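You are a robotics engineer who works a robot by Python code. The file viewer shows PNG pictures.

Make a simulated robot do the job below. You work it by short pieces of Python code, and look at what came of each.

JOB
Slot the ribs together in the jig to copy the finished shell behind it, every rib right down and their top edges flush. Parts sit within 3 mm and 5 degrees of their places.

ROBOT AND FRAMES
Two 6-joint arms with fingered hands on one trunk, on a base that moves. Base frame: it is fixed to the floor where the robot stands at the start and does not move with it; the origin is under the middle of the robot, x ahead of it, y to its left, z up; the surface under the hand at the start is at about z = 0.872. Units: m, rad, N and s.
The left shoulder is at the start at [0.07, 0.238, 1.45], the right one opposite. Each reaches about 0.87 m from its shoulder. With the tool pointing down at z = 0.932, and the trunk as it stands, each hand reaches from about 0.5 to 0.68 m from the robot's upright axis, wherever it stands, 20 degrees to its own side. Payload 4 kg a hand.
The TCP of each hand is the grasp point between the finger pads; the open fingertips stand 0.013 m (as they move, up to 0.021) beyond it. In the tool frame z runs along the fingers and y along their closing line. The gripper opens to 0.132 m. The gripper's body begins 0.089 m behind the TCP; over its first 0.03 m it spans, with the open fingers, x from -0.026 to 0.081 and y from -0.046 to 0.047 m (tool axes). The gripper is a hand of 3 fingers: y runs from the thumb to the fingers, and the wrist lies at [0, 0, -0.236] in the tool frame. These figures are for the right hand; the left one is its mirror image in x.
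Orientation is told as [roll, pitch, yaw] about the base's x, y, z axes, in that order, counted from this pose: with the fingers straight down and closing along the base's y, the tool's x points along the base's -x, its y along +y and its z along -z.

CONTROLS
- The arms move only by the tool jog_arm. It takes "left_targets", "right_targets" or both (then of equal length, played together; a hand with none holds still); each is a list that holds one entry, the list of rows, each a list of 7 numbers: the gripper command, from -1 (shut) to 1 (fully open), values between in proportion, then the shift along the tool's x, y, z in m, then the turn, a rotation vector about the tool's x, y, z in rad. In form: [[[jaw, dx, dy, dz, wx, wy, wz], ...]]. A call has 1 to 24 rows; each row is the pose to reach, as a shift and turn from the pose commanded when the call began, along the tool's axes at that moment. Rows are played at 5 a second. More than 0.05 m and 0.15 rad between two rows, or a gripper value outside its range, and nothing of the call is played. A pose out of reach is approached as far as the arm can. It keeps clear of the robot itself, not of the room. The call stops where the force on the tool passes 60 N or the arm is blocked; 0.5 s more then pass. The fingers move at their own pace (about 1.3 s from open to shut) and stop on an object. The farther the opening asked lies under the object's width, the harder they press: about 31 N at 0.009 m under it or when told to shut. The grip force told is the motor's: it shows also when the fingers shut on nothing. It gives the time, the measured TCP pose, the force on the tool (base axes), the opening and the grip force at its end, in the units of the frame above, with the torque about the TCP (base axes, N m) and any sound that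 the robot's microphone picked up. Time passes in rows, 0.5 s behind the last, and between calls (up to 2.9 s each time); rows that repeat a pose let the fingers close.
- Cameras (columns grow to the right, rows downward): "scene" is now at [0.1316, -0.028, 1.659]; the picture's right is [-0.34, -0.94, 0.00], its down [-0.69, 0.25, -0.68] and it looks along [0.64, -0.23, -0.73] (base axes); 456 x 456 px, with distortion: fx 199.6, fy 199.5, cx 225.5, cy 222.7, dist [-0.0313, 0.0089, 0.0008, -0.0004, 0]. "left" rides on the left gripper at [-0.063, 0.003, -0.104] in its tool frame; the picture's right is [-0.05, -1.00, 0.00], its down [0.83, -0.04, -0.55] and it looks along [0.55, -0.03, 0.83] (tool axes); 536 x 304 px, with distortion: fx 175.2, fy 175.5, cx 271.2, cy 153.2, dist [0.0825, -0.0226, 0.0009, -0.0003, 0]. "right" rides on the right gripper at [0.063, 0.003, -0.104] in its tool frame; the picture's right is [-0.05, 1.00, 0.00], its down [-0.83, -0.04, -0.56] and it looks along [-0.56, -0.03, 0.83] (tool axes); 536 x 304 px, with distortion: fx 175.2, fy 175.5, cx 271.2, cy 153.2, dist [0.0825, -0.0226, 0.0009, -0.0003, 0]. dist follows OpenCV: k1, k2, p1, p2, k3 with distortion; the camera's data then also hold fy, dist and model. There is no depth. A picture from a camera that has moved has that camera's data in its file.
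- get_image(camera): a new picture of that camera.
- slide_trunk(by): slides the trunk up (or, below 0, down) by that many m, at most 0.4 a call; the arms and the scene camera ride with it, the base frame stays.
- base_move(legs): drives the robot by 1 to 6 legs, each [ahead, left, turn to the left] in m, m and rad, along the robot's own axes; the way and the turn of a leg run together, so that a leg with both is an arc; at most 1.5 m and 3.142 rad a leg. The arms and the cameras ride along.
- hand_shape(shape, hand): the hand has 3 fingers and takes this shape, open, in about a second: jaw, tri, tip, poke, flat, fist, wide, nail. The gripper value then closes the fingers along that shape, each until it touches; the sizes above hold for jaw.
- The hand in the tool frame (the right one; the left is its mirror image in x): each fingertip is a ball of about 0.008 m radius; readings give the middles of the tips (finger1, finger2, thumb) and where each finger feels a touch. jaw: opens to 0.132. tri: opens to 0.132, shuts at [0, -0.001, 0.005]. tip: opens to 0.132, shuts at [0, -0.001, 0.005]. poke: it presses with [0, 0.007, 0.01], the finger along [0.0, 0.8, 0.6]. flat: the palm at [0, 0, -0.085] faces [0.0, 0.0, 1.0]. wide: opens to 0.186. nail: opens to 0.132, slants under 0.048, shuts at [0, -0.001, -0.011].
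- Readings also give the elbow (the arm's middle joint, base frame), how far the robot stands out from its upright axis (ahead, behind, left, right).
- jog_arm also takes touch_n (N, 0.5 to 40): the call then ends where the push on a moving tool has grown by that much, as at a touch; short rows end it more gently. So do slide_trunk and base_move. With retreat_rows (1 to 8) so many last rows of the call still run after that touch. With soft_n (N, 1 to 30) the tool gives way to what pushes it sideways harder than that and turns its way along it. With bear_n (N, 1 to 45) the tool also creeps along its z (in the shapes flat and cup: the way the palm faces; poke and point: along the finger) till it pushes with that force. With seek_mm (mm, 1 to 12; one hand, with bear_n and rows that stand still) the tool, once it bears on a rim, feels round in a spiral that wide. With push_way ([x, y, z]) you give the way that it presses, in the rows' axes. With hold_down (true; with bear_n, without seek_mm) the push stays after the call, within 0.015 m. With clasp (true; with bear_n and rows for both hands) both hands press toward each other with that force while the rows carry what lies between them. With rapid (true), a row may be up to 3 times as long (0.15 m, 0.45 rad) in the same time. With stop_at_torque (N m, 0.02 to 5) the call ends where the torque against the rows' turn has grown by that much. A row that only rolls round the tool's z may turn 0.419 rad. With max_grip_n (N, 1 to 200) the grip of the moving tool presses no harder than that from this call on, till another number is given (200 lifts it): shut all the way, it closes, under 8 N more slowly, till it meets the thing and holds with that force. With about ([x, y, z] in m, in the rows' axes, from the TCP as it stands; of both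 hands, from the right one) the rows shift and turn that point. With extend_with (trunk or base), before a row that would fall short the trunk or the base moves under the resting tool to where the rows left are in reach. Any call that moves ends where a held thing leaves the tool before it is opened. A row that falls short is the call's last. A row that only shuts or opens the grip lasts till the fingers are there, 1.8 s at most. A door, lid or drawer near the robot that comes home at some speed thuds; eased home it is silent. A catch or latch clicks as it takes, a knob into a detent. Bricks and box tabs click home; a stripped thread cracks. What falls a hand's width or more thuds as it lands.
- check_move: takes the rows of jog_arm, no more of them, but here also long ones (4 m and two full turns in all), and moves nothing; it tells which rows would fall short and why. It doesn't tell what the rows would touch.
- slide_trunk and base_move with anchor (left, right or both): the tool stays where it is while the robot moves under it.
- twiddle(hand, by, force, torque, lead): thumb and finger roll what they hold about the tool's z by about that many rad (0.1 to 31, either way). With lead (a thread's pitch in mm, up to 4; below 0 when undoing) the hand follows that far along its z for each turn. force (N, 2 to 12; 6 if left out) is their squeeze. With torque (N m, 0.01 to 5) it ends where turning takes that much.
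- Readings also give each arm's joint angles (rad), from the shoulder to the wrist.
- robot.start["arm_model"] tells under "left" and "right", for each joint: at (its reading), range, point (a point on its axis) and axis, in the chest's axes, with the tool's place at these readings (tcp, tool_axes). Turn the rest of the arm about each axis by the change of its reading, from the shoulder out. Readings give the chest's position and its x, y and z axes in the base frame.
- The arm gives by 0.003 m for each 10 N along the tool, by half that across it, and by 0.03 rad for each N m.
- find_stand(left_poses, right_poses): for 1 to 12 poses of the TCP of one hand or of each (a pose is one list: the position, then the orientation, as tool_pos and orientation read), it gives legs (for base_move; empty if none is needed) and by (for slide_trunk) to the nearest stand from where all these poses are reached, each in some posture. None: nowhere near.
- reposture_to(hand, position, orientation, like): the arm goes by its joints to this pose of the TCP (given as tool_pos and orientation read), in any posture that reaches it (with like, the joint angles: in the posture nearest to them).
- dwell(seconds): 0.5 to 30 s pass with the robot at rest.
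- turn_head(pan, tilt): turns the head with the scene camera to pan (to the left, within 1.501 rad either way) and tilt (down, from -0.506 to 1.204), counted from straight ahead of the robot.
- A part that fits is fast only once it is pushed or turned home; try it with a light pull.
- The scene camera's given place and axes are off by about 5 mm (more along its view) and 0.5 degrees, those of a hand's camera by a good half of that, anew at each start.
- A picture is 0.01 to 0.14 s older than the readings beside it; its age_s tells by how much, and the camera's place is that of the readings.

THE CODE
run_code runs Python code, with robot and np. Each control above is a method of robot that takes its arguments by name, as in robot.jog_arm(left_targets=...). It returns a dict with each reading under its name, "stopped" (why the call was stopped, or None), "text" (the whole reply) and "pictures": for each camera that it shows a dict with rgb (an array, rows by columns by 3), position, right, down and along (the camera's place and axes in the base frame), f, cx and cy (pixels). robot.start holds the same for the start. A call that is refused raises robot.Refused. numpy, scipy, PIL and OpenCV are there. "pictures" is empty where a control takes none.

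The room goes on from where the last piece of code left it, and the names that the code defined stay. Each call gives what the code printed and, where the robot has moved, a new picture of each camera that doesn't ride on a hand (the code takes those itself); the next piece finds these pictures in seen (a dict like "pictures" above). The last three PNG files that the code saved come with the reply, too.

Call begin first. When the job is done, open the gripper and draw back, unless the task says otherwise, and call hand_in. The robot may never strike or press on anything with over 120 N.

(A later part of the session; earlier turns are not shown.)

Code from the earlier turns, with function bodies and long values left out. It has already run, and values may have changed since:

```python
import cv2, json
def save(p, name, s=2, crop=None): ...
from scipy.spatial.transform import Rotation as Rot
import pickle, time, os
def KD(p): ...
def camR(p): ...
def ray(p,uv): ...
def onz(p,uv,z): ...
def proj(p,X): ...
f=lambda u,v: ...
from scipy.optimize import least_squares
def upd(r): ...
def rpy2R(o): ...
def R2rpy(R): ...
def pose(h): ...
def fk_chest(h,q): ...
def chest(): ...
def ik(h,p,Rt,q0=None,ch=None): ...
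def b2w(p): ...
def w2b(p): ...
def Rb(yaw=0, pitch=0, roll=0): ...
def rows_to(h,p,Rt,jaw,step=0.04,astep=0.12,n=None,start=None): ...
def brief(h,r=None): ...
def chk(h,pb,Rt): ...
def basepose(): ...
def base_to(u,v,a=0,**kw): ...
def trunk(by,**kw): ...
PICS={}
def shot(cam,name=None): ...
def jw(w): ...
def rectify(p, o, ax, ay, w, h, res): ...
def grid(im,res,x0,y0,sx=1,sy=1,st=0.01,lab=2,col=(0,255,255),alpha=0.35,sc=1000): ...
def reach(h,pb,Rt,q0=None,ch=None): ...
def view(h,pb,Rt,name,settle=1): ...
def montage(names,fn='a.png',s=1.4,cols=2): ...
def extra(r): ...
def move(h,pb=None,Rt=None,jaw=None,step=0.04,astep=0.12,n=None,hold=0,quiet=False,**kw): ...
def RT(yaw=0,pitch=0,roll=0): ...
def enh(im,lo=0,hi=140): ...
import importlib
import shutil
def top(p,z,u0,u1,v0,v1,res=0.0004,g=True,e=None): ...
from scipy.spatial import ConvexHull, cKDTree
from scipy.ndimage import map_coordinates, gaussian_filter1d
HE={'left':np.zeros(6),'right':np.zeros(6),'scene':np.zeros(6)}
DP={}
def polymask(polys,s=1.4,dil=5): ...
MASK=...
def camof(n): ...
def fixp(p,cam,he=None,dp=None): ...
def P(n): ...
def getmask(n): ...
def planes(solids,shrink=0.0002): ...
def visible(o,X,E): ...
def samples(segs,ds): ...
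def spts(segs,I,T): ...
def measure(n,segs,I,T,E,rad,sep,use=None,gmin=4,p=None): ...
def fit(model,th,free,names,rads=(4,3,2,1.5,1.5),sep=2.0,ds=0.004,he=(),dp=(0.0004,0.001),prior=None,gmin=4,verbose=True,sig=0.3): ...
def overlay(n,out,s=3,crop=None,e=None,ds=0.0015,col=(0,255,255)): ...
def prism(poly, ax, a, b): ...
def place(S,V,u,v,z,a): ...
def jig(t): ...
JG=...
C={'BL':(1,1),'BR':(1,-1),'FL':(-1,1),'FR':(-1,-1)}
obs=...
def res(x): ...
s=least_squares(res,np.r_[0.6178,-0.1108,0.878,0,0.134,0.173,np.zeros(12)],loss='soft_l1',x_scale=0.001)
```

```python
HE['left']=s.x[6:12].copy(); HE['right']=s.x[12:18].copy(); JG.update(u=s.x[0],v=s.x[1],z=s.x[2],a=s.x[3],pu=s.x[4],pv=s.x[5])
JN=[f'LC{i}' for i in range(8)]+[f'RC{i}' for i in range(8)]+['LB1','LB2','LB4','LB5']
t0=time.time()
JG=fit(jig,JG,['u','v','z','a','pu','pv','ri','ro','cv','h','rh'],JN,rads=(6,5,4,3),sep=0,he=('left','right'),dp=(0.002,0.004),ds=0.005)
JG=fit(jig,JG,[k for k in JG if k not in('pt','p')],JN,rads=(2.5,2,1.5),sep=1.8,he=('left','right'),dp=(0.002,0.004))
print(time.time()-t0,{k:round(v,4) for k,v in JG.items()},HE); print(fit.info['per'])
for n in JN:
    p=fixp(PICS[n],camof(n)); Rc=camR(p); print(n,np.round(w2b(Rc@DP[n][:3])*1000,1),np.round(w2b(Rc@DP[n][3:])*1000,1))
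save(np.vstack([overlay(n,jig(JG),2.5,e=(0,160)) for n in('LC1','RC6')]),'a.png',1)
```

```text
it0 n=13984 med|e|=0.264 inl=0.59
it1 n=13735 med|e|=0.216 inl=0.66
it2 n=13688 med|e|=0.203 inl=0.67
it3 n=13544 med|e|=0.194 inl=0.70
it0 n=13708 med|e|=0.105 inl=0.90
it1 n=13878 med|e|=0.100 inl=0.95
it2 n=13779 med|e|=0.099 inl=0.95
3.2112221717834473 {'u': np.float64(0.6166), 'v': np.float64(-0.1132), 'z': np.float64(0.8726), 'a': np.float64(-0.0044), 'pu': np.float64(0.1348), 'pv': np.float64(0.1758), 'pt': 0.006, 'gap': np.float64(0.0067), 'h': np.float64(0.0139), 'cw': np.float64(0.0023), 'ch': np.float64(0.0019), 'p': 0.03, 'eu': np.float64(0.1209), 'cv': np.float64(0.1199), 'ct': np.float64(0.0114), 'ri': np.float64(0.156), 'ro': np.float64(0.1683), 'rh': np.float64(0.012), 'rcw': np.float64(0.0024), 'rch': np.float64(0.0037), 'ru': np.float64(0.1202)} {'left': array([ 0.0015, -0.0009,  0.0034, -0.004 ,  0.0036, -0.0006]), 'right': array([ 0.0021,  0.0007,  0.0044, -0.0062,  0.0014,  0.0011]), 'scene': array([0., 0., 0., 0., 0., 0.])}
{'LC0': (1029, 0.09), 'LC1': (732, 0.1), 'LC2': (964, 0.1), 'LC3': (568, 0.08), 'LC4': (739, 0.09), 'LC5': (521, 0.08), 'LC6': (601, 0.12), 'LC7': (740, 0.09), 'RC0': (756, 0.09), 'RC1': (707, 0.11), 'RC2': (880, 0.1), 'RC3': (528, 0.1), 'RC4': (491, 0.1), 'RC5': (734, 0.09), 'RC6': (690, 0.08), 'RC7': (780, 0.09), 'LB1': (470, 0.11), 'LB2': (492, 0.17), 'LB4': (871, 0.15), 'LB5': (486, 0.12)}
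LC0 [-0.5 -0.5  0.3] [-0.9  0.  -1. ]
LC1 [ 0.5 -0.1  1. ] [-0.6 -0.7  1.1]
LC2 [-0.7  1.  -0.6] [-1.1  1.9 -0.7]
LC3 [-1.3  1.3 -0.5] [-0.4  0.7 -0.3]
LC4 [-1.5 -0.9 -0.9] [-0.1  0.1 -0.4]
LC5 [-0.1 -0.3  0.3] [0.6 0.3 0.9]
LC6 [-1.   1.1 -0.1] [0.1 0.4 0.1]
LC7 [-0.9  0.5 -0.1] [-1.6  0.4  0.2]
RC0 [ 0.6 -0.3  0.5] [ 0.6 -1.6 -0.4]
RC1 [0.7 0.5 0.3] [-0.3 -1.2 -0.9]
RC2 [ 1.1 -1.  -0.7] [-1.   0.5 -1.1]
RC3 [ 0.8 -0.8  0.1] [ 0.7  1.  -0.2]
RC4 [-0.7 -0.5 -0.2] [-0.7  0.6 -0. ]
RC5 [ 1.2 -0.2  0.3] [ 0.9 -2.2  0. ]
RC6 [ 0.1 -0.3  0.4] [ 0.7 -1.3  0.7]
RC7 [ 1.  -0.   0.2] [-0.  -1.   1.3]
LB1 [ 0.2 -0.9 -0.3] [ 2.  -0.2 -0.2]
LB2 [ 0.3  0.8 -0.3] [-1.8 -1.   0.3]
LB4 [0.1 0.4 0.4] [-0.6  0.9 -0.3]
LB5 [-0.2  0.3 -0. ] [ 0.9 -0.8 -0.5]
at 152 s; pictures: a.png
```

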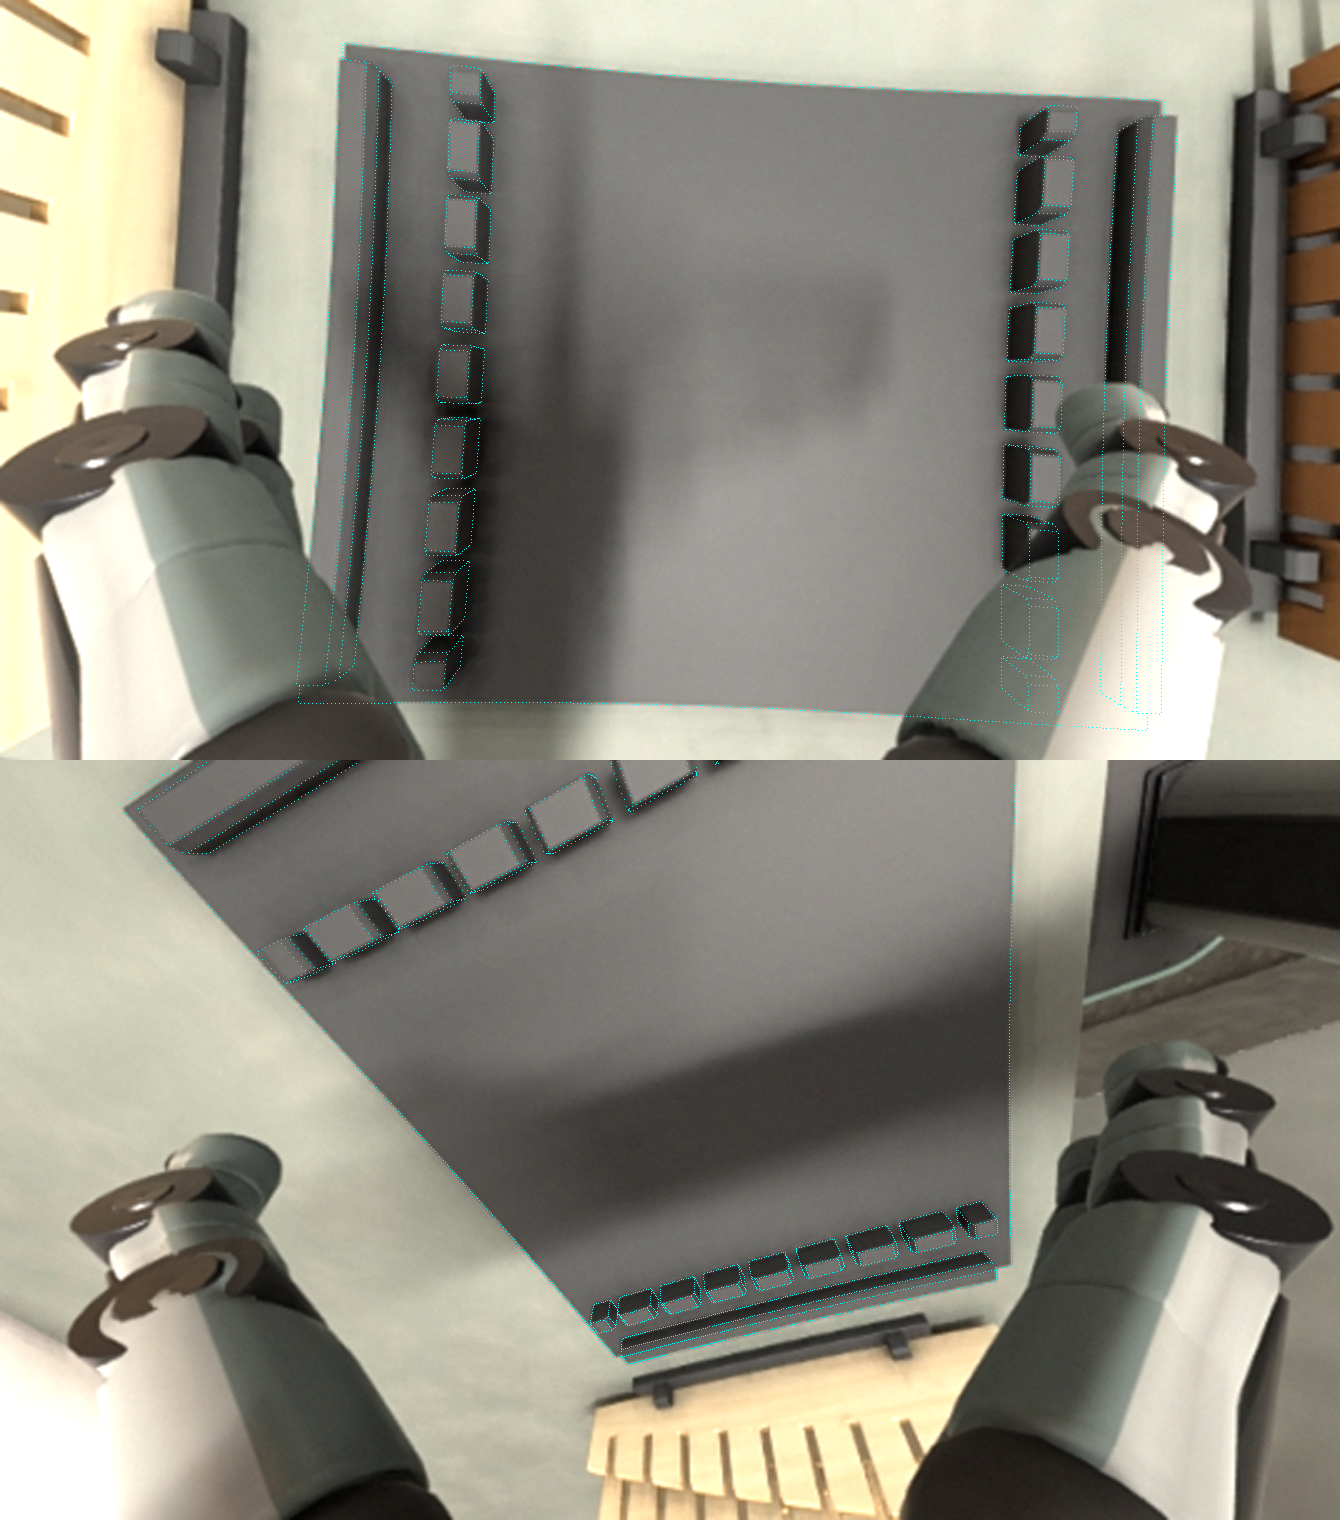

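```python
LN=['LA0','LA1','LA2','LA3','LA5','LB0','LB1','LB2','LB3']
DN=['RA0','RA1','RA2','RA3','RA4','RA5','RA6','RA7','RB7']
def sweep(names,u,v0,v1,z0=0.88,z1=1.04,res=0.0005,q=25):
    A=[]
    for n in names:
        p=dict(P(n)); f=p['rgb'][...,0].astype(np.float32)-0.3*p['rgb'][...,2]; m=getmask(n); f=f/np.percentile(f[~m],99.5)+1e-3; f[m]=0; p['rgb']=f
        a=rectify(p,b2w([u,v1,z1]),b2w([0,-1,0]),[0,0,-1],v1-v0,z1-z0,res); a[a<=0.01]=np.nan; A.append(a)
    a=np.nan_to_num(np.nanpercentile(np.array(A),q,axis=0)) if q else np.nan_to_num(np.nanmean(A,0))
    im=np.repeat(np.clip((a-0.4)/0.6*255,0,255).astype(np.uint8)[...,None],3,2)
    return grid(im,res,v1,z1,-1,-1,alpha=0.15)
import warnings; warnings.filterwarnings('ignore')
save(np.hstack([top(P(n),0.96,0.46,0.84,0.09,0.35,0.0005) for n in('LA3','LA2','LB1')]),'a.png',1)
save(np.vstack([np.hstack([sweep(DN,u,-0.62,-0.32,q=0) for u in us]) for us in((0.515,0.58),(0.66,0.73))]),'b.png',1.2)
```

```text
at 152 s; pictures: a.png, b.png
```

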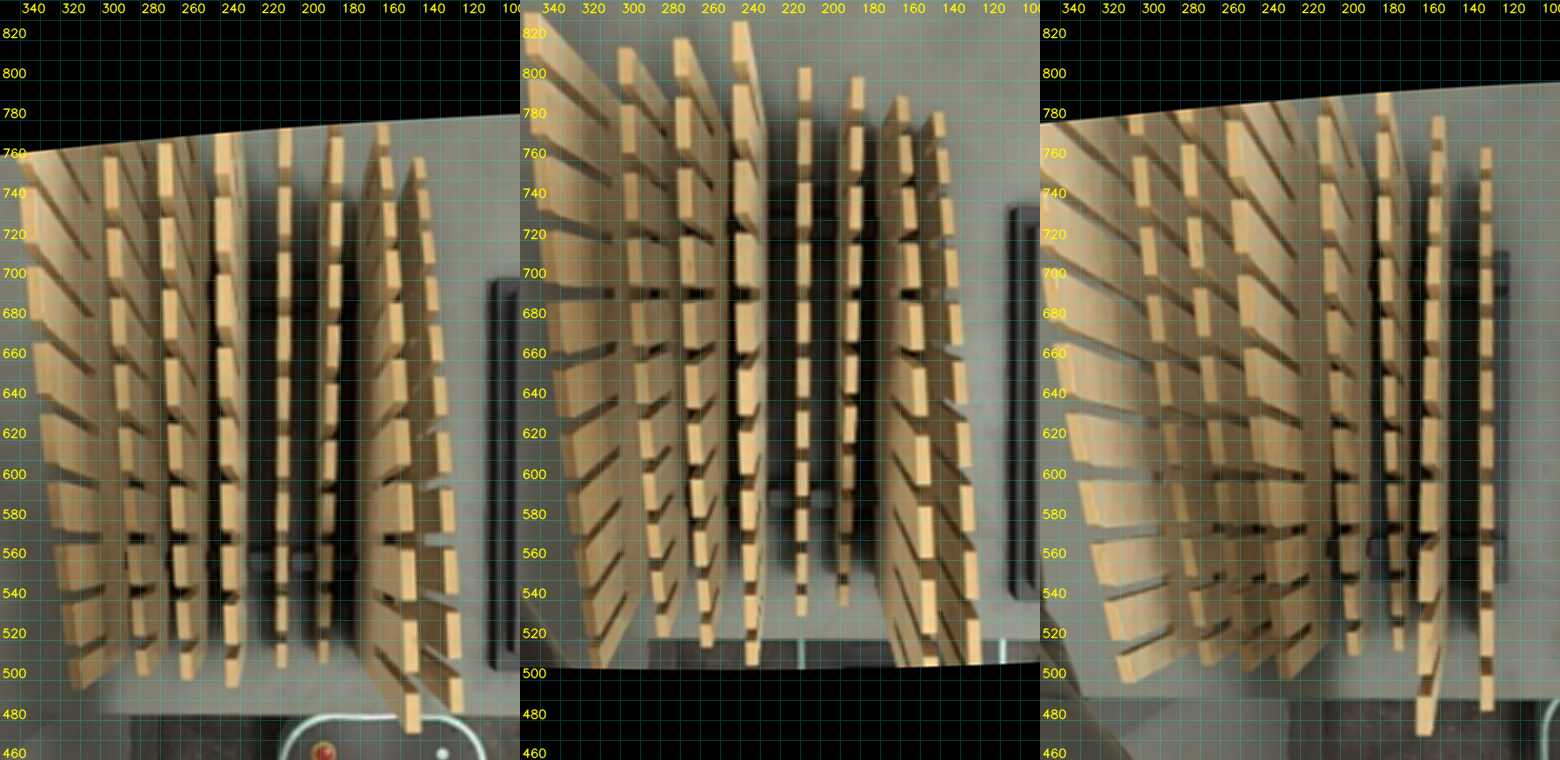

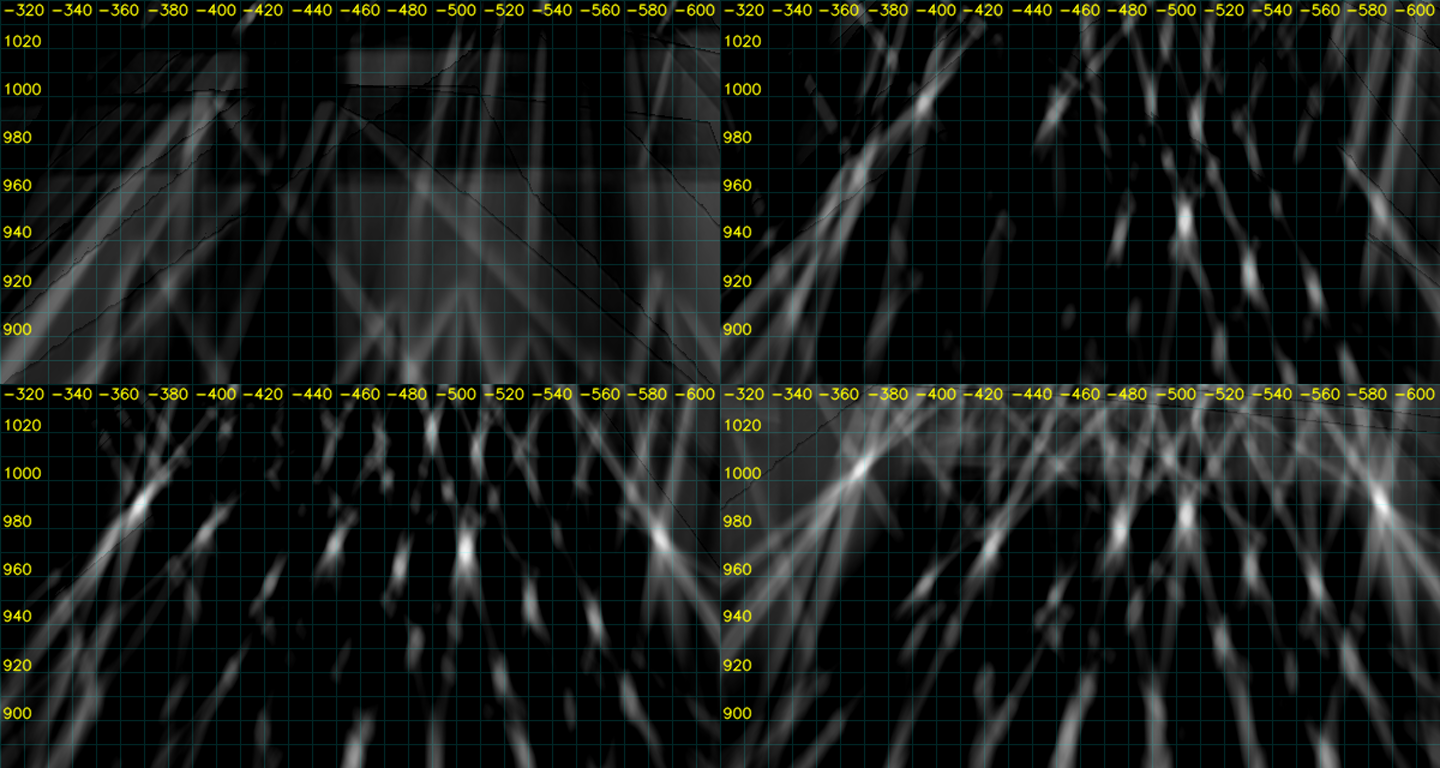

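```python
SN=['RB0','RB1','RB2','RB3','RB4','RB5','RB6']
for n in SN: print(n,w2b(P(n)['position']))
save(np.vstack([np.hstack([top(P(n),0.872,0.80,1.15,-0.68,-0.28,0.0005) for n in('RB1','RB4')]),np.hstack([top(P(n),0.94,0.80,1.15,-0.68,-0.28,0.0005) for n in('RB1','RB4')])]),'a.png',1)
```

```text
RB0 [ 0.7482 -0.4645  1.2144]
RB1 [ 0.8813 -0.4637  1.2347]
RB2 [ 0.8599 -0.5749  1.2456]
RB3 [ 0.8236 -0.6669  1.2428]
RB4 [ 0.881  -0.3466  1.2258]
RB5 [ 0.8831 -0.24    1.2   ]
RB6 [ 0.7338 -0.2703  1.2039]
at 152 s; pictures: a.png
```

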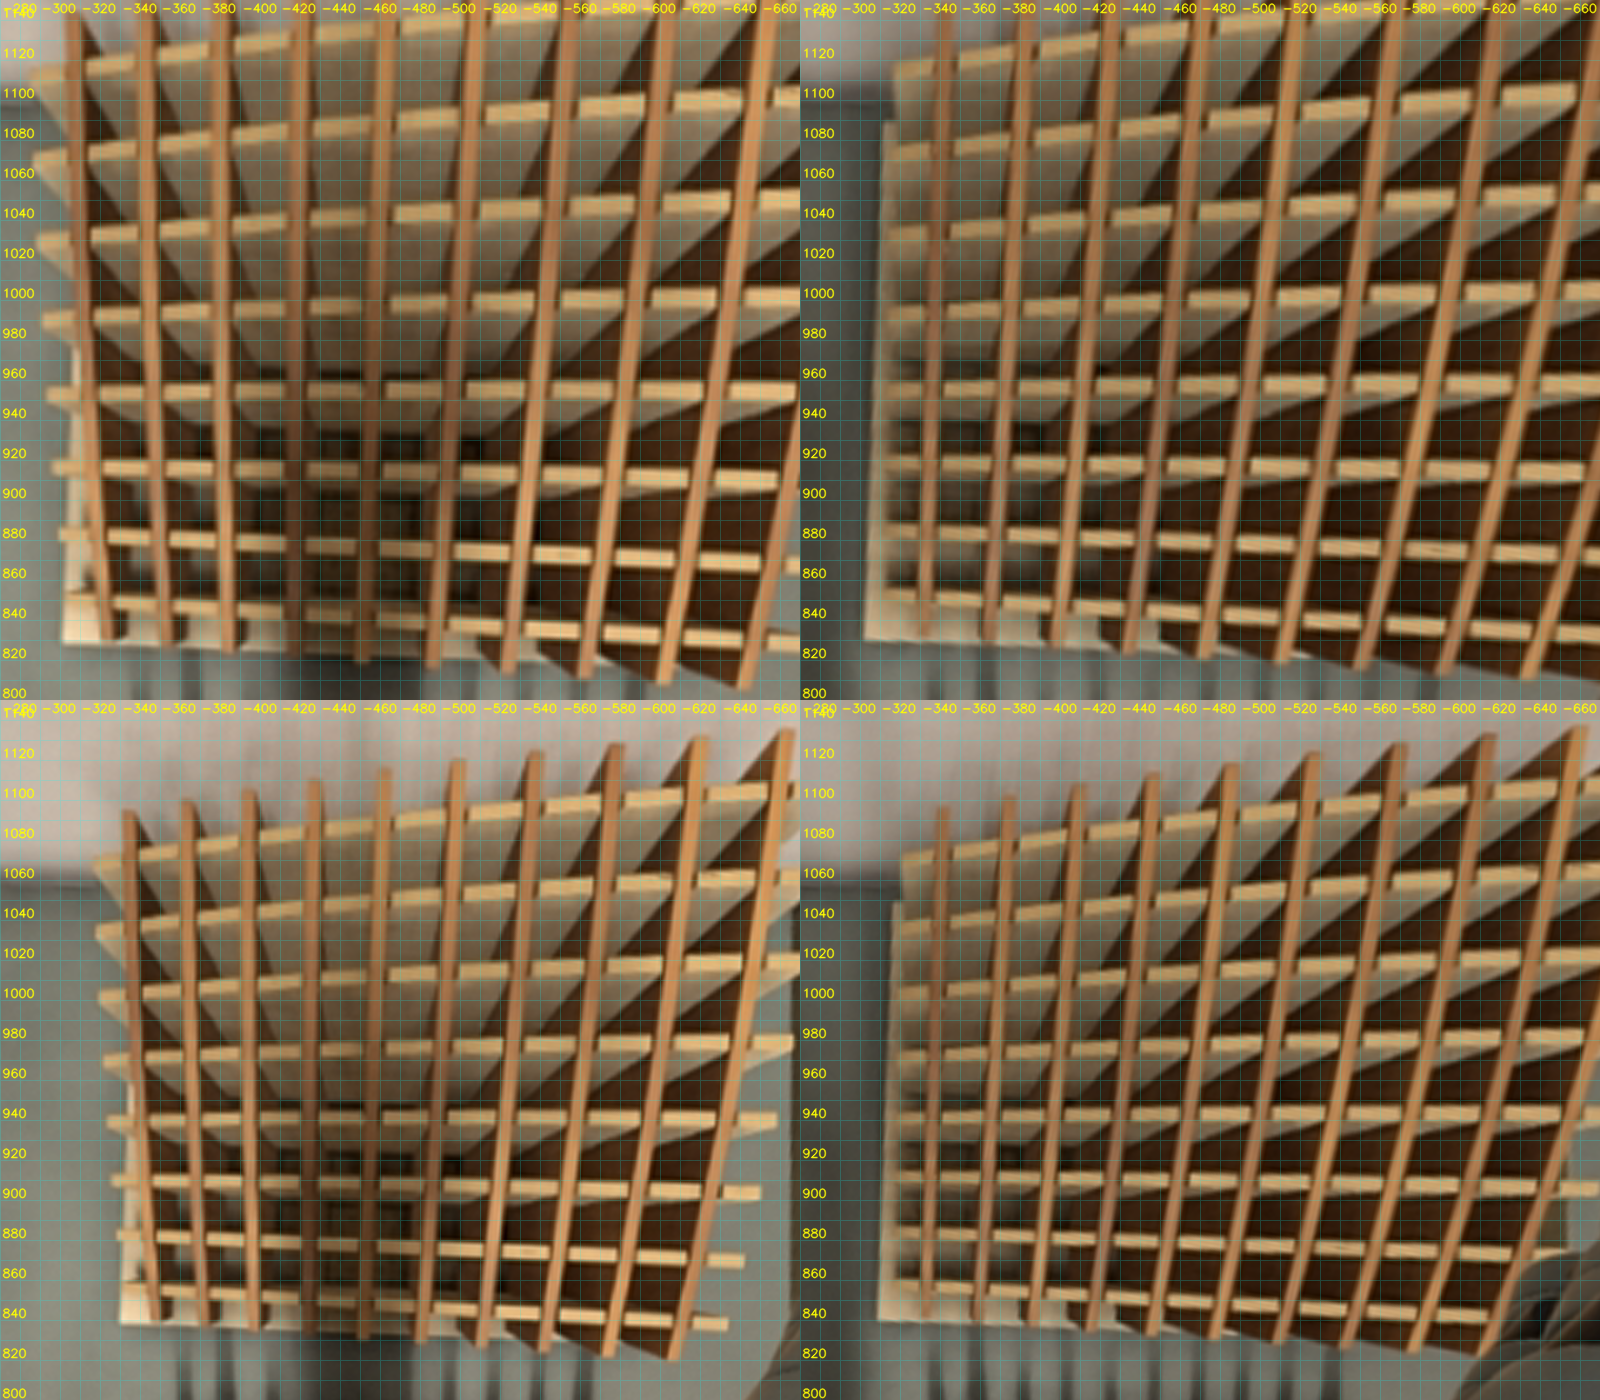

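```python
def tri(rs):
    A=np.zeros((3,3));b=np.zeros(3)
    for o,d in rs: d=d/np.linalg.norm(d); M=np.eye(3)-np.outer(d,d); A+=M; b+=M@o
    return np.linalg.solve(A,b)
a1={(0,0):(153,1289),(0,9):(680,1322),(7,0):(131,859),(7,9):(773,791),(3,4):(371,1118),(0,4):(365,1303),(7,4):(383,825),(3,0):(139,1122),(3,9):(726,1119)}
a4={(0,0):(127,1287),(0,9):(696,1316),(7,0):(143,855),(7,9):(765,789),(3,4):(269,1115),(0,4):(254,1300),(7,4):(288,820),(3,0):(134,1120),(3,9):(751,1114)}
XS={}
for k in a1:
    rs=[]
    for n,a in(('RB1',a1),('RB4',a4)):
        o=w2b(P(n)['position']); x,y=a[k]; rs.append((o,np.array([1.15-(y-700)*.0005,-0.28-x*.0005,0.94])-o))
    XS[k]=tri(rs); print(k,XS[k])
TERMS=[(i,j) for i in range(5) for j in range(5) if i+j<=5]
def Hs(t,a,b):
    a=np.asarray(a)/0.125;b=np.asarray(b)/0.155
    return sum(t[f'c{i}{j}']*a**i*b**j for i,j in TERMS)
UI=(np.arange(8)-3.5)*0.03; VJ=(4.5-np.arange(10))*0.03
def shell(t,H=Hs):
    S=[];V=[];U=[]; th=t['t']/2; sw=t['sw']
    for i in range(8):
        e=np.r_[t['Ll'],VJ,-t['Ll']]
        for k in range(11):
            a=e[k]-(sw if k>0 else 0); b=e[k+1]+(sw if k<10 else 0); ha,hb=H(t,UI[i],a),H(t,UI[i],b)
            s,v=prism([(a,ha),(b,hb),(b,0),(a,0)],0,UI[i]-th,UI[i]+th); V.append(v); S.append(s[[0,4]+([3,7,8] if k==0 else [1,5,9] if k==10 else [])])
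    for j in range(10):
        e=np.r_[-t['Ld'],UI,t['Ld']]
        for k in range(9):
            a=e[k]; b=e[k+1]; ha,hb=H(t,a,VJ[j]),H(t,b,VJ[j])
            s,v=prism([(a,ha),(b,hb),(b,0),(a,0)],1,VJ[j]-th,VJ[j]+th); V.append(v); S.append(s[[0,4]+([3,7,8] if k==0 else [1,5,9] if k==8 else [])])
    return place(S,V,t['u'],t['v'],t['z'],t['a'])
ks=list(XS); Xa=np.array([XS[k] for k in ks]); la=np.array([[UI[i],VJ[j]] for i,j in ks])
s=least_squares(lambda x:(la@np.array([[np.cos(x[2]),np.sin(x[2])],[-np.sin(x[2]),np.cos(x[2])]])+x[:2]-Xa[:,:2]).ravel(),[0.95,-0.47,0]); print(s.x,np.round(s.fun*1000,1))
SH=dict(u=s.x[0],v=s.x[1],a=s.x[2],z=0.872,t=0.006,sw=0.005,Ll=0.155,Ld=0.125); SH.update({f'c{i}{j}':0. for i,j in TERMS})
T2=[(0,0),(1,0),(0,1),(1,1),(2,0),(0,2)]
c=np.linalg.lstsq(np.array([(la[:,0]/.125)**i*(la[:,1]/.155)**j for i,j in T2]).T,Xa[:,2]-0.872,rcond=None)[0]
for (i,j),x in zip(T2,c): SH[f'c{i}{j}']=x
print(c)
save(np.hstack([overlay(n,shell(SH),3.3,crop=cr) for n,cr in(('RB1',(185,5,425,225)),('RB3',(130,5,370,225)))]),'a.png',1)
```

```text
(0, 0) [ 0.8528 -0.3431  0.9031]
(0, 9) [ 0.8431 -0.6101  0.9584]
(7, 0) [ 1.0617 -0.3513  0.9549]
(7, 9) [ 1.1133 -0.6741  0.9293]
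(3, 4) [ 0.9877 -0.4668  0.72  ]
(0, 4) [ 0.8209 -0.4615  0.6824]
(7, 4) [ 1.2275 -0.4763  0.7461]
(3, 0) [ 0.9408 -0.347   0.9337]
(3, 9) [ 0.9363 -0.6273  0.966 ]
[ 0.9809 -0.4893 -0.0277] [  26.8   -8.3   29.1  -11.2   27.8   -6.   -31.2   46.9  -21.4   -7.1   55.4   -9.9 -141.2   -0.9   28.9   -6.9   25.8    3.5]
[-0.1479  0.0162 -0.0107  0.0292 -0.0187  0.2984]
at 152 s; pictures: a.png
```

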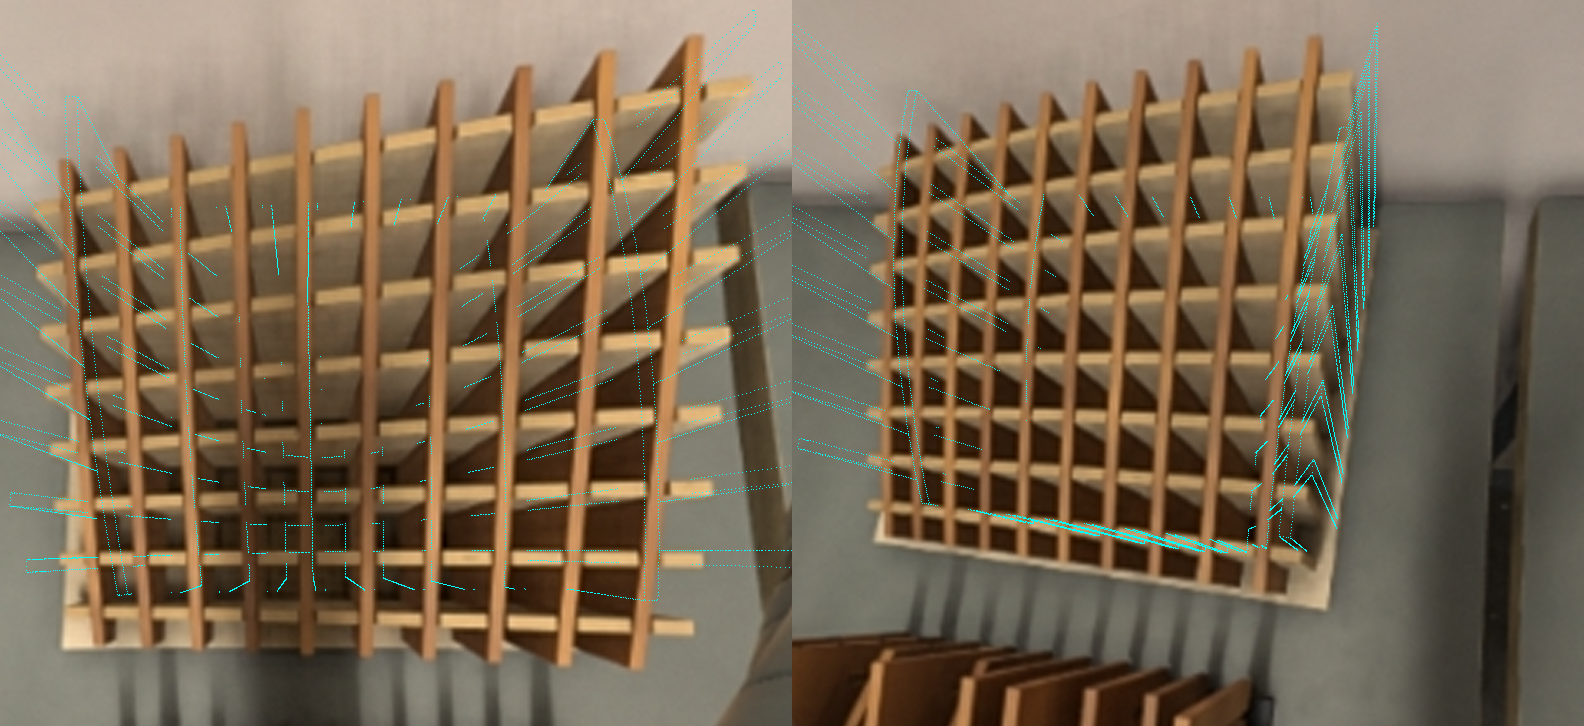

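```python
ks=[(0,0),(0,9),(7,0),(3,0),(3,9)]; Xa=np.array([XS[k] for k in ks]); la=np.array([[UI[i],VJ[j]] for i,j in ks])
Rz2=lambda a:np.array([[np.cos(a),np.sin(a)],[-np.sin(a),np.cos(a)]])
s=least_squares(lambda x:(la@Rz2(x[2])+x[:2]-Xa[:,:2]).ravel(),[0.95,-0.47,0]); print(s.x,np.round(s.fun*1000,1))
SH.update(u=s.x[0],v=s.x[1],a=s.x[2]); SH.update({f'c{i}{j}':0. for i,j in TERMS})
ob=[('RB1',185,0,{(0,0):(98,613),(0,9):(640,627),(7,0):(70,207),(7,9):(690,96),(3,4):(306,425),(0,4):(307,619),(7,4):(305,159),(3,0):(80,447),(3,9):(668,414),(5,9):(683,260),(5,0):(72,331),(5,4):(305,300)}),
    ('RB3',130,792,{(0,0):(888,509),(0,9):(1264,553),(7,0):(900,170),(7,9):(1312,82),(0,4):(1022,527),(7,4):(1042,121)})]
def res(x):
    o=[]
    for n,cx,ox,d in ob:
        for (i,j),(a,b) in d.items():
            l=np.array([UI[i],VJ[j]]); h=sum(x[3+k]*(l[0]/.125)**p*(l[1]/.155)**q for k,(p,q) in enumerate(T2))
            o+=list(proj(P(n),b2w(np.r_[l@Rz2(x[2])+x[:2],0.872+h]))[0]-[(a-ox)/3.3+cx-.35,b/3.3+5-.35])
    return np.array(o)
s=least_squares(res,np.r_[s.x,0.08,np.zeros(5)],loss='soft_l1',x_scale=0.001); print(s.x,np.round(s.fun,1))
SH.update(u=s.x[0],v=s.x[1],a=s.x[2])
for (i,j),x in zip(T2,s.x[3:]): SH[f'c{i}{j}']=x
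SH=fit(shell,SH,['u','v','a']+[f'c{i}{j}' for i,j in TERMS if i+j<=3],SN,rads=(2,2,1.5),sep=1.5,ds=0.006,dp=(0.001,0.0012))
SH=fit(shell,SH,['u','v','a','t','Ll','Ld']+[f'c{i}{j}' for i,j in TERMS],SN,rads=(1.5,1.2,1.2),sep=1.5,ds=0.006,dp=(0.001,0.0012))
print({k:round(float(v),4) for k,v in SH.items()}); print(np.round(Hs(SH,UI[::-1,None],VJ[None])*1000,1))
save(np.hstack([overlay(n,shell(SH),3.3,crop=cr) for n,cr in(('RB1',(185,5,425,225)),('RB3',(130,5,370,225)))]),'a.png',1)
```

```text
[ 0.9531 -0.4836 -0.0323] [-0.3 -2.2  0.7 -5.1  0.6 -0.8  1.7 -1.2 -2.6  9.2]
[ 0.9508 -0.4816 -0.0366  0.0993  0.0321 -0.0319 -0.0009 -0.0105 -0.0116] [-0.5  0.1  0.2 -0.1 -0.7 -0.4  0.4 -0.5 -0.   2.3  0.3 -0.1 -0.5 -1.2  0.4  0.2 -0.1  0.3 -0.2 -0.6  0.4 -0.8 -0.1 -1.1  0.1  0.1  0.2  0.9  0.2  0.8 -0.4
  2.4  0.  -0.7  0.2  3.3]
it0 n=9309 med|e|=0.227 inl=0.73
it1 n=9490 med|e|=0.192 inl=0.81
it2 n=9344 med|e|=0.186 inl=0.83
it0 n=9327 med|e|=0.173 inl=0.83
it1 n=8989 med|e|=0.163 inl=0.87
it2 n=8973 med|e|=0.164 inl=0.87
{'u': 0.9526, 'v': -0.4815, 'a': -0.0382, 'z': 0.872, 't': 0.0061, 'sw': 0.005, 'Ll': 0.155, 'Ld': 0.1246, 'c00': 0.0943, 'c01': -0.0325, 'c02': -0.0072, 'c03': -0.0001, 'c04': -0.0001, 'c10': 0.0318, 'c11': 0.0003, 'c12': 0.0005, 'c13': -0.0001, 'c14': -0.0001, 'c20': -0.0079, 'c21': 0.0002, 'c22': 0.0002, 'c23': -0.0001, 'c30': 0.0003, 'c31': -0.0003, 'c32': -0.0004, 'c40': 0.0009, 'c41': -0.0}
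[[ 82.4  90.9  98.8 106.1 112.9 119.1 124.9 130.1 134.9 139.1]
 [ 77.1  85.5  93.4 100.7 107.5 113.8 119.5 124.8 129.5 133.7]
 [ 71.   79.5  87.4  94.7 101.6 107.8 113.6 118.8 123.5 127.7]
 [ 64.2  72.7  80.6  88.   94.8 101.1 106.8 112.1 116.7 120.9]
 [ 56.4  64.9  72.9  80.3  87.1  93.5  99.2 104.4 109.1 113.2]
 [ 47.8  56.3  64.3  71.7  78.6  84.9  90.7  95.9 100.5 104.6]
 [ 38.4  46.9  54.9  62.3  69.2  75.5  81.3  86.5  91.1  95.2]
 [ 28.4  36.9  44.8  52.2  59.   65.3  71.1  76.3  80.9  85. ]]
at 152 s; pictures: a.png
```

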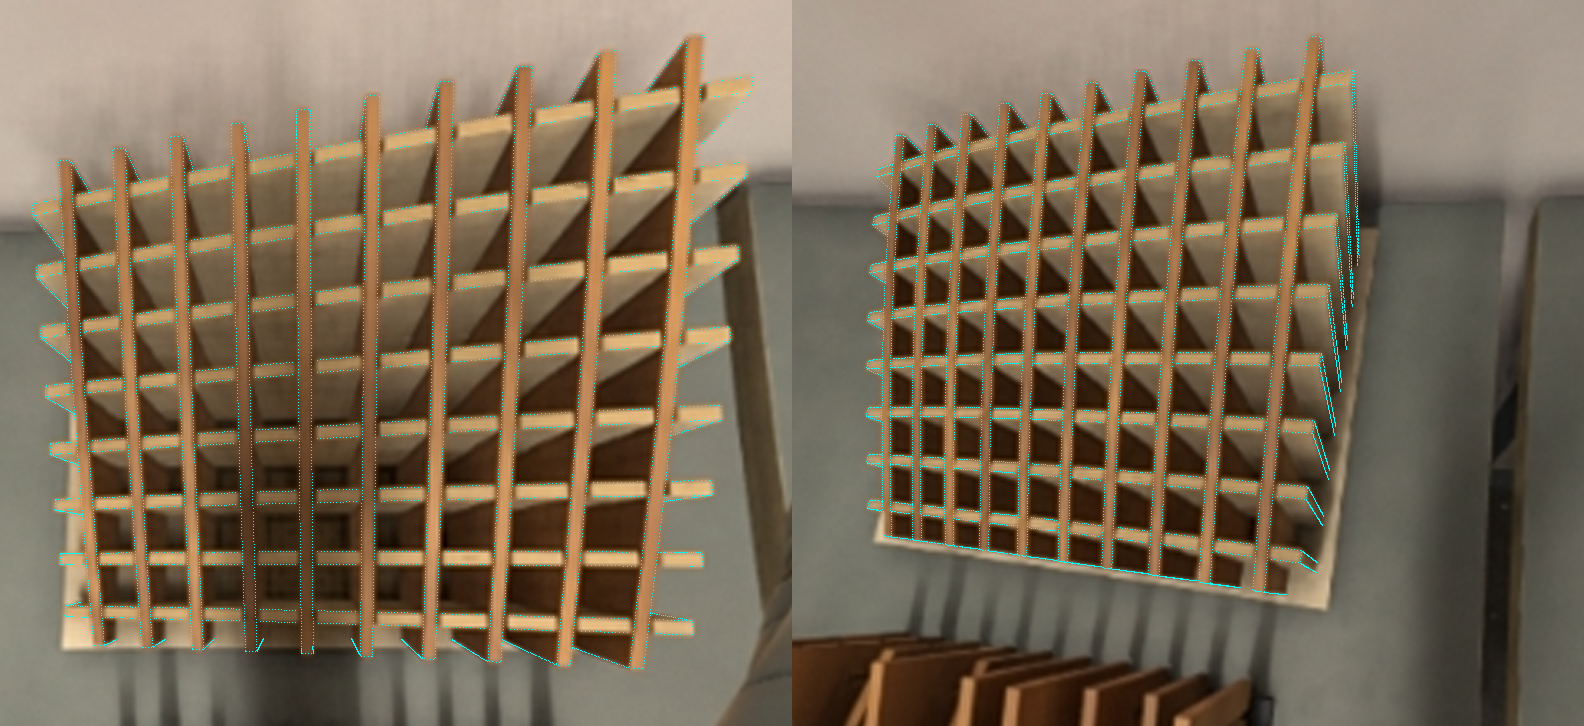

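```python
T3=[(0,0),(1,0),(0,1),(2,0),(0,2)]
for i,j in TERMS:
    if (i,j) not in T3: SH[f'c{i}{j}']=0.
SH=fit(shell,SH,['u','v','a','z']+[f'c{i}{j}' for i,j in T3],SN,rads=(1.2,1.2),sep=1.5,ds=0.006,dp=(0.001,0.0012)); print({k:round(float(v),4) for k,v in SH.items() if v})
HL=Hs(SH,UI,0); HD=Hs(SH,0,VJ); print(HL,HD)
RP=dict(t=0.006,Ll=0.155,Ld=0.125,sl=-SH['c01'],cl=SH['c02'],sd=SH['c10'],cd=SH['c20'],sw=0.0034,cw=0.0017,ch=0.004,fr=0.5)
def prof(kind,h0,x,g=None):
    g=g or RP; x=np.asarray(x)
    return h0+g['sl']*x/.155+g['cl']*(x/.155)**2 if kind=='L' else h0+g['sd']*x/.125+g['cd']*(x/.125)**2
def riblocal(kind,h0,g=None):
    g=g or RP; t=g['t']/2; sw=g['sw']; cw=g['cw']; ch=g['ch']; H=lambda x:float(prof(kind,h0,x,g)); sol=[]
    if kind=='L':
        L=g['Ll']; xs=VJ[::-1]; poly=[(L,0),(-L,0),(-L,H(-L))]; left=[(-L,0),(-L,H(-L))]
        for x in xs:
            m=H(x)*g['fr']; a=[(x-sw-cw,H(x-sw-cw)),(x-sw,H(x-sw)-ch)]; b=[(x+sw,H(x+sw)-ch),(x+sw+cw,H(x+sw+cw))]
            poly+=a+[(x-sw,m),(x+sw,m)]+b; sol.append(left+a+[(x-sw,0)]); left=[(x+sw,0)]+b
        poly+=[(L,H(L))]; sol.append(left+[(L,H(L)),(L,0)]); sol.append([(-L,0),(-L,H(-L)*g['fr']),(0,H(0)*g['fr']),(L,H(L)*g['fr']),(L,0)])
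    else:
        L=g['Ld']; xs=UI; e=np.r_[L,UI[::-1],-L]; poly=[(x,H(x)) for x in e]+[(-L,0)]; left=[(-L,H(-L)),(-L,0)]
        for x in xs:
            m=H(x)*g['fr']; a=[(x-sw-cw,0),(x-sw,ch)]; b=[(x+sw,ch),(x+sw+cw,0)]
            poly+=a+[(x-sw,m),(x+sw,m)]+b; sol.append(left+a+[(x-sw,H(x-sw))]); left=[(x+sw,H(x+sw))]+b
        poly+=[(L,0)]; sol.append(left+[(L,0),(L,H(L))]); sol.append([(x,H(x)) for x in e]+[(-L,H(-L)*g['fr']+.002),(L,H(L)*g['fr']+.002)])
    S=prism(poly,1,-t,t)[0]
    if kind=='D':
        n=len(poly); S=np.delete(S,np.arange(2*n+1,2*n+9),0)
    return S,[prism(q,1,-t,t)[1] for q in sol]
def ribR(a,lean,pit): return Rot.from_euler('xyz',[lean,pit,a]).as_matrix()
def ribgeo(kind,h0,pos,Rm,g=None):
    S,V=riblocal(kind,h0,g); return S@Rm.T+pos,[v@Rm.T+pos for v in V]
def scan(kind,names,u,v,z0,a=0):
    L=0.15 if kind=='L' else 0.12; x=np.arange(-L,L,0.003)
    if kind=='L': x=x[np.abs(((x+0.15)%0.03)-0.015)>0.006]
    hs=np.arange(0.04,0.14,0.001); best=[]
    for fl in(1,-1):
      for dv in(-0.002,-0.001,0,0.001,0.002):
        sc=np.zeros(len(hs))
        for n in names:
            p=PP[n]; f=FF[n]; val=[]
            for o in(0,-0.0055,0.0055):
                X=np.stack(np.broadcast_arrays(u+fl*x[None],v+dv+o+a*fl*x[None],z0+prof(kind,hs[:,None],x[None])),-1)
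                uv=proj(p,b2w(X.reshape(-1,3))).astype(np.float32).reshape(len(hs),-1,2); val.append(cv2.remap(f,uv[...,0],uv[...,1],cv2.INTER_LINEAR,borderValue=np.nan))
            sc+=np.nansum(np.clip(val[0]-np.maximum(val[1],val[2]),-10,30),1)/len(x)
        best.append((round(sc.max(),1),fl,dv,round(hs[sc.argmax()],3)))
    best.sort(reverse=True); return best[0],[b for b in best if b[1]!=best[0][1]][0]
PP={n:P(n) for n in LN+DN}; FF={}
for n in PP:
    f=PP[n]['rgb'][...,0].astype(np.float32)-0.5*PP[n]['rgb'][...,2]; f[getmask(n)]=np.nan; FF[n]=f
SC={}
for k,v in enumerate([0.137,0.162,0.1875,0.213,0.2385,0.264,0.2895,0.315]): SC['L',k]=(v,)+scan('L',LN,0.644,v,0.872); print('L',k,SC['L',k])
for k in range(10): v=-0.351-0.027*k; SC['D',k]=(v,)+scan('D',DN,0.645,v,0.872); print('D',k,SC['D',k])
```

```text
it0 n=8956 med|e|=0.164 inl=0.87
it1 n=8978 med|e|=0.164 inl=0.87
{'u': 0.9526, 'v': -0.4815, 'a': -0.0382, 'z': 0.872, 't': 0.0061, 'sw': 0.005, 'Ll': 0.155, 'Ld': 0.1246, 'c00': 0.0943, 'c01': -0.0325, 'c02': -0.0072, 'c10': 0.0321, 'c20': -0.0071}
[0.0623 0.0724 0.0818 0.0903 0.098  0.1049 0.1109 0.1162] [0.0604 0.0689 0.0768 0.0842 0.091  0.0973 0.1031 0.1083 0.113  0.1171]
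L 0 (0.137, (np.float64(32.1), -1, 0, np.float64(0.108)), (np.float64(-11.4), 1, 0.001, np.float64(0.139)))
L 1 (0.162, (np.float64(63.3), -1, 0.001, np.float64(0.135)), (np.float64(29.0), 1, 0.002, np.float64(0.139)))
L 2 (0.1875, (np.float64(69.8), 1, -0.002, np.float64(0.101)), (np.float64(14.9), -1, -0.002, np.float64(0.127)))
L 3 (0.213, (np.float64(48.8), 1, -0.002, np.float64(0.119)), (np.float64(9.6), -1, -0.002, np.float64(0.136)))
L 4 (0.2385, (np.float64(121.2), 1, -0.002, np.float64(0.106)), (np.float64(6.1), -1, -0.002, np.float64(0.119)))
L 5 (0.264, (np.float64(195.2), 1, -0.002, np.float64(0.094)), (np.float64(4.9), -1, -0.002, np.float64(0.139)))
L 6 (0.2895, (np.float64(186.1), 1, 0.001, np.float64(0.084)), (np.float64(1.8), -1, -0.001, np.float64(0.099)))
L 7 (0.315, (np.float64(80.8), 1, 0, np.float64(0.112)), (np.float64(31.9), -1, 0.001, np.float64(0.125)))
D 0 (-0.351, (np.float64(95.1), 1, 0.001, np.float64(0.056)), (np.float64(4.3), -1, 0.001, np.float64(0.062)))
D 1 (-0.378, (np.float64(205.5), 1, -0.001, np.float64(0.114)), (np.float64(38.2), -1, -0.002, np.float64(0.071)))
D 2 (-0.40499999999999997, (np.float64(222.6), -1, 0, np.float64(0.11)), (np.float64(10.3), 1, 0, np.float64(0.137)))
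D 3 (-0.432, (np.float64(186.8), 1, -0.001, np.float64(0.083)), (np.float64(120.8), -1, 0, np.float64(0.072)))
D 4 (-0.45899999999999996, (np.float64(236.0), -1, 0, np.float64(0.106)), (np.float64(90.2), 1, 0.001, np.float64(0.139)))
D 5 (-0.486, (np.float64(252.8), 1, -0.001, np.float64(0.089)), (np.float64(41.5), -1, -0.001, np.float64(0.139)))
D 6 (-0.513, (np.float64(265.3), 1, -0.001, np.float64(0.095)), (np.float64(22.3), -1, 0.001, np.float64(0.048)))
D 7 (-0.54, (np.float64(241.0), 1, -0.001, np.float64(0.07)), (np.float64(68.3), -1, 0.001, np.float64(0.05)))
D 8 (-0.567, (np.float64(262.6), 1, -0.001, np.float64(0.065)), (np.float64(30.3), -1, 0.001, np.float64(0.098)))
D 9 (-0.594, (np.float64(235.0), 1, 0, np.float64(0.101)), (np.float64(13.6), -1, -0.002, np.float64(0.139)))
at 152 s; pictures: none, as the robot has not moved
```

```python
for v in np.arange(0.13,0.335,0.005):
    print(round(v,3),[float(x) for x in scan('L',LN,0.644,v,0.872)[0]])
```

```text
0.13 [226.4, -1.0, -0.002, 0.08]
0.135 [49.2, -1.0, -0.002, 0.092]
0.14 [65.3, -1.0, 0.002, 0.124]
0.145 [62.0, -1.0, -0.002, 0.126]
0.15 [183.8, -1.0, 0.002, 0.1]
0.155 [243.3, -1.0, -0.001, 0.102]
0.16 [64.2, -1.0, -0.002, 0.11]
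0.165 [63.3, -1.0, -0.002, 0.135]
0.17 [41.3, 1.0, -0.002, 0.127]
0.175 [13.3, 1.0, 0.002, 0.068]
0.18 [198.3, 1.0, 0.001, 0.055]
0.185 [157.4, 1.0, -0.002, 0.057]
0.19 [45.5, 1.0, 0.0, 0.124]
0.195 [34.9, 1.0, 0.001, 0.087]
0.2 [21.4, 1.0, -0.001, 0.093]
0.205 [194.8, 1.0, 0.002, 0.068]
0.21 [198.3, 1.0, -0.002, 0.066]
0.215 [31.1, 1.0, 0.002, 0.054]
0.22 [21.0, 1.0, -0.002, 0.054]
0.225 [41.0, 1.0, 0.002, 0.116]
0.23 [95.3, 1.0, 0.001, 0.125]
0.235 [138.2, 1.0, 0.0, 0.107]
0.24 [60.5, 1.0, 0.002, 0.128]
0.245 [65.8, 1.0, -0.002, 0.13]
0.25 [25.2, 1.0, 0.001, 0.139]
0.255 [50.3, 1.0, 0.002, 0.116]
0.26 [195.2, 1.0, 0.002, 0.094]
0.265 [194.7, 1.0, -0.002, 0.093]
0.27 [54.5, 1.0, 0.002, 0.136]
0.275 [42.3, 1.0, -0.002, 0.138]
0.28 [10.8, 1.0, 0.002, 0.094]
0.285 [132.4, 1.0, 0.002, 0.089]
0.29 [186.2, 1.0, 0.0, 0.085]
0.295 [85.7, 1.0, -0.002, 0.082]
0.3 [39.8, 1.0, -0.002, 0.059]
0.305 [10.9, 1.0, -0.002, 0.05]
0.31 [24.5, 1.0, 0.002, 0.116]
0.315 [80.8, 1.0, 0.0, 0.112]
0.32 [64.2, 1.0, -0.002, 0.11]
0.325 [-21.6, 1.0, 0.002, 0.139]
0.33 [-18.2, 1.0, 0.002, 0.138]
at 152 s; pictures: none, as the robot has not moved
```

```python
LID=[2,5,0,1,6,4,3,7]; LFL=[-1,-1,1,1,1,1,1,1]
DID=[0,9,8,3,7,4,5,2,1,6]; DFL=[1,1,-1,1,-1,1,1,1,1,1]
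def rackmodel(kind,ks,only=None):
    def m(t):
        S=[];V=[];U=[]; g={k:t.get(k,RP[k]) for k in RP}
        for k in ks:
            s,v=ribgeo(kind,t[f'h{k}'],np.array([t[f'u{k}'],t[f'v{k}'],t['z']]),ribR(t[f'a{k}'],t[f'l{k}'],0),g); S.append(s); V+=v; U+=[only is None or k in only]*len(s)
        return np.concatenate(S),V,np.array(U)
    return m
LR=dict(z=0.868,**RP); DR=dict(z=0.869,**RP)
for k in range(8): LR.update({f'h{k}':HL[LID[k]],f'u{k}':0.644,f'v{k}':0.127+0.027*k,f'a{k}':0. if LFL[k]>0 else np.pi,f'l{k}':0.})
for k in range(10): DR.update({f'h{k}':HD[DID[k]],f'u{k}':0.645,f'v{k}':-0.351-0.027*k,f'a{k}':0. if DFL[k]>0 else np.pi,f'l{k}':0.})
save(np.hstack([overlay(n,rackmodel('L',range(8))(LR),3.3,crop=cr) for n,cr in(('LA2',(140,20,380,304)),('LB3',(70,20,310,304)))]),'a.png',1)
save(np.hstack([overlay(n,rackmodel('D',range(10))(DR),3.3,crop=cr) for n,cr in(('RA4',(120,20,360,304)),('RB7',(250,0,490,284)))]),'b.png',1)
```

```text
at 152 s; pictures: a.png, b.png
```

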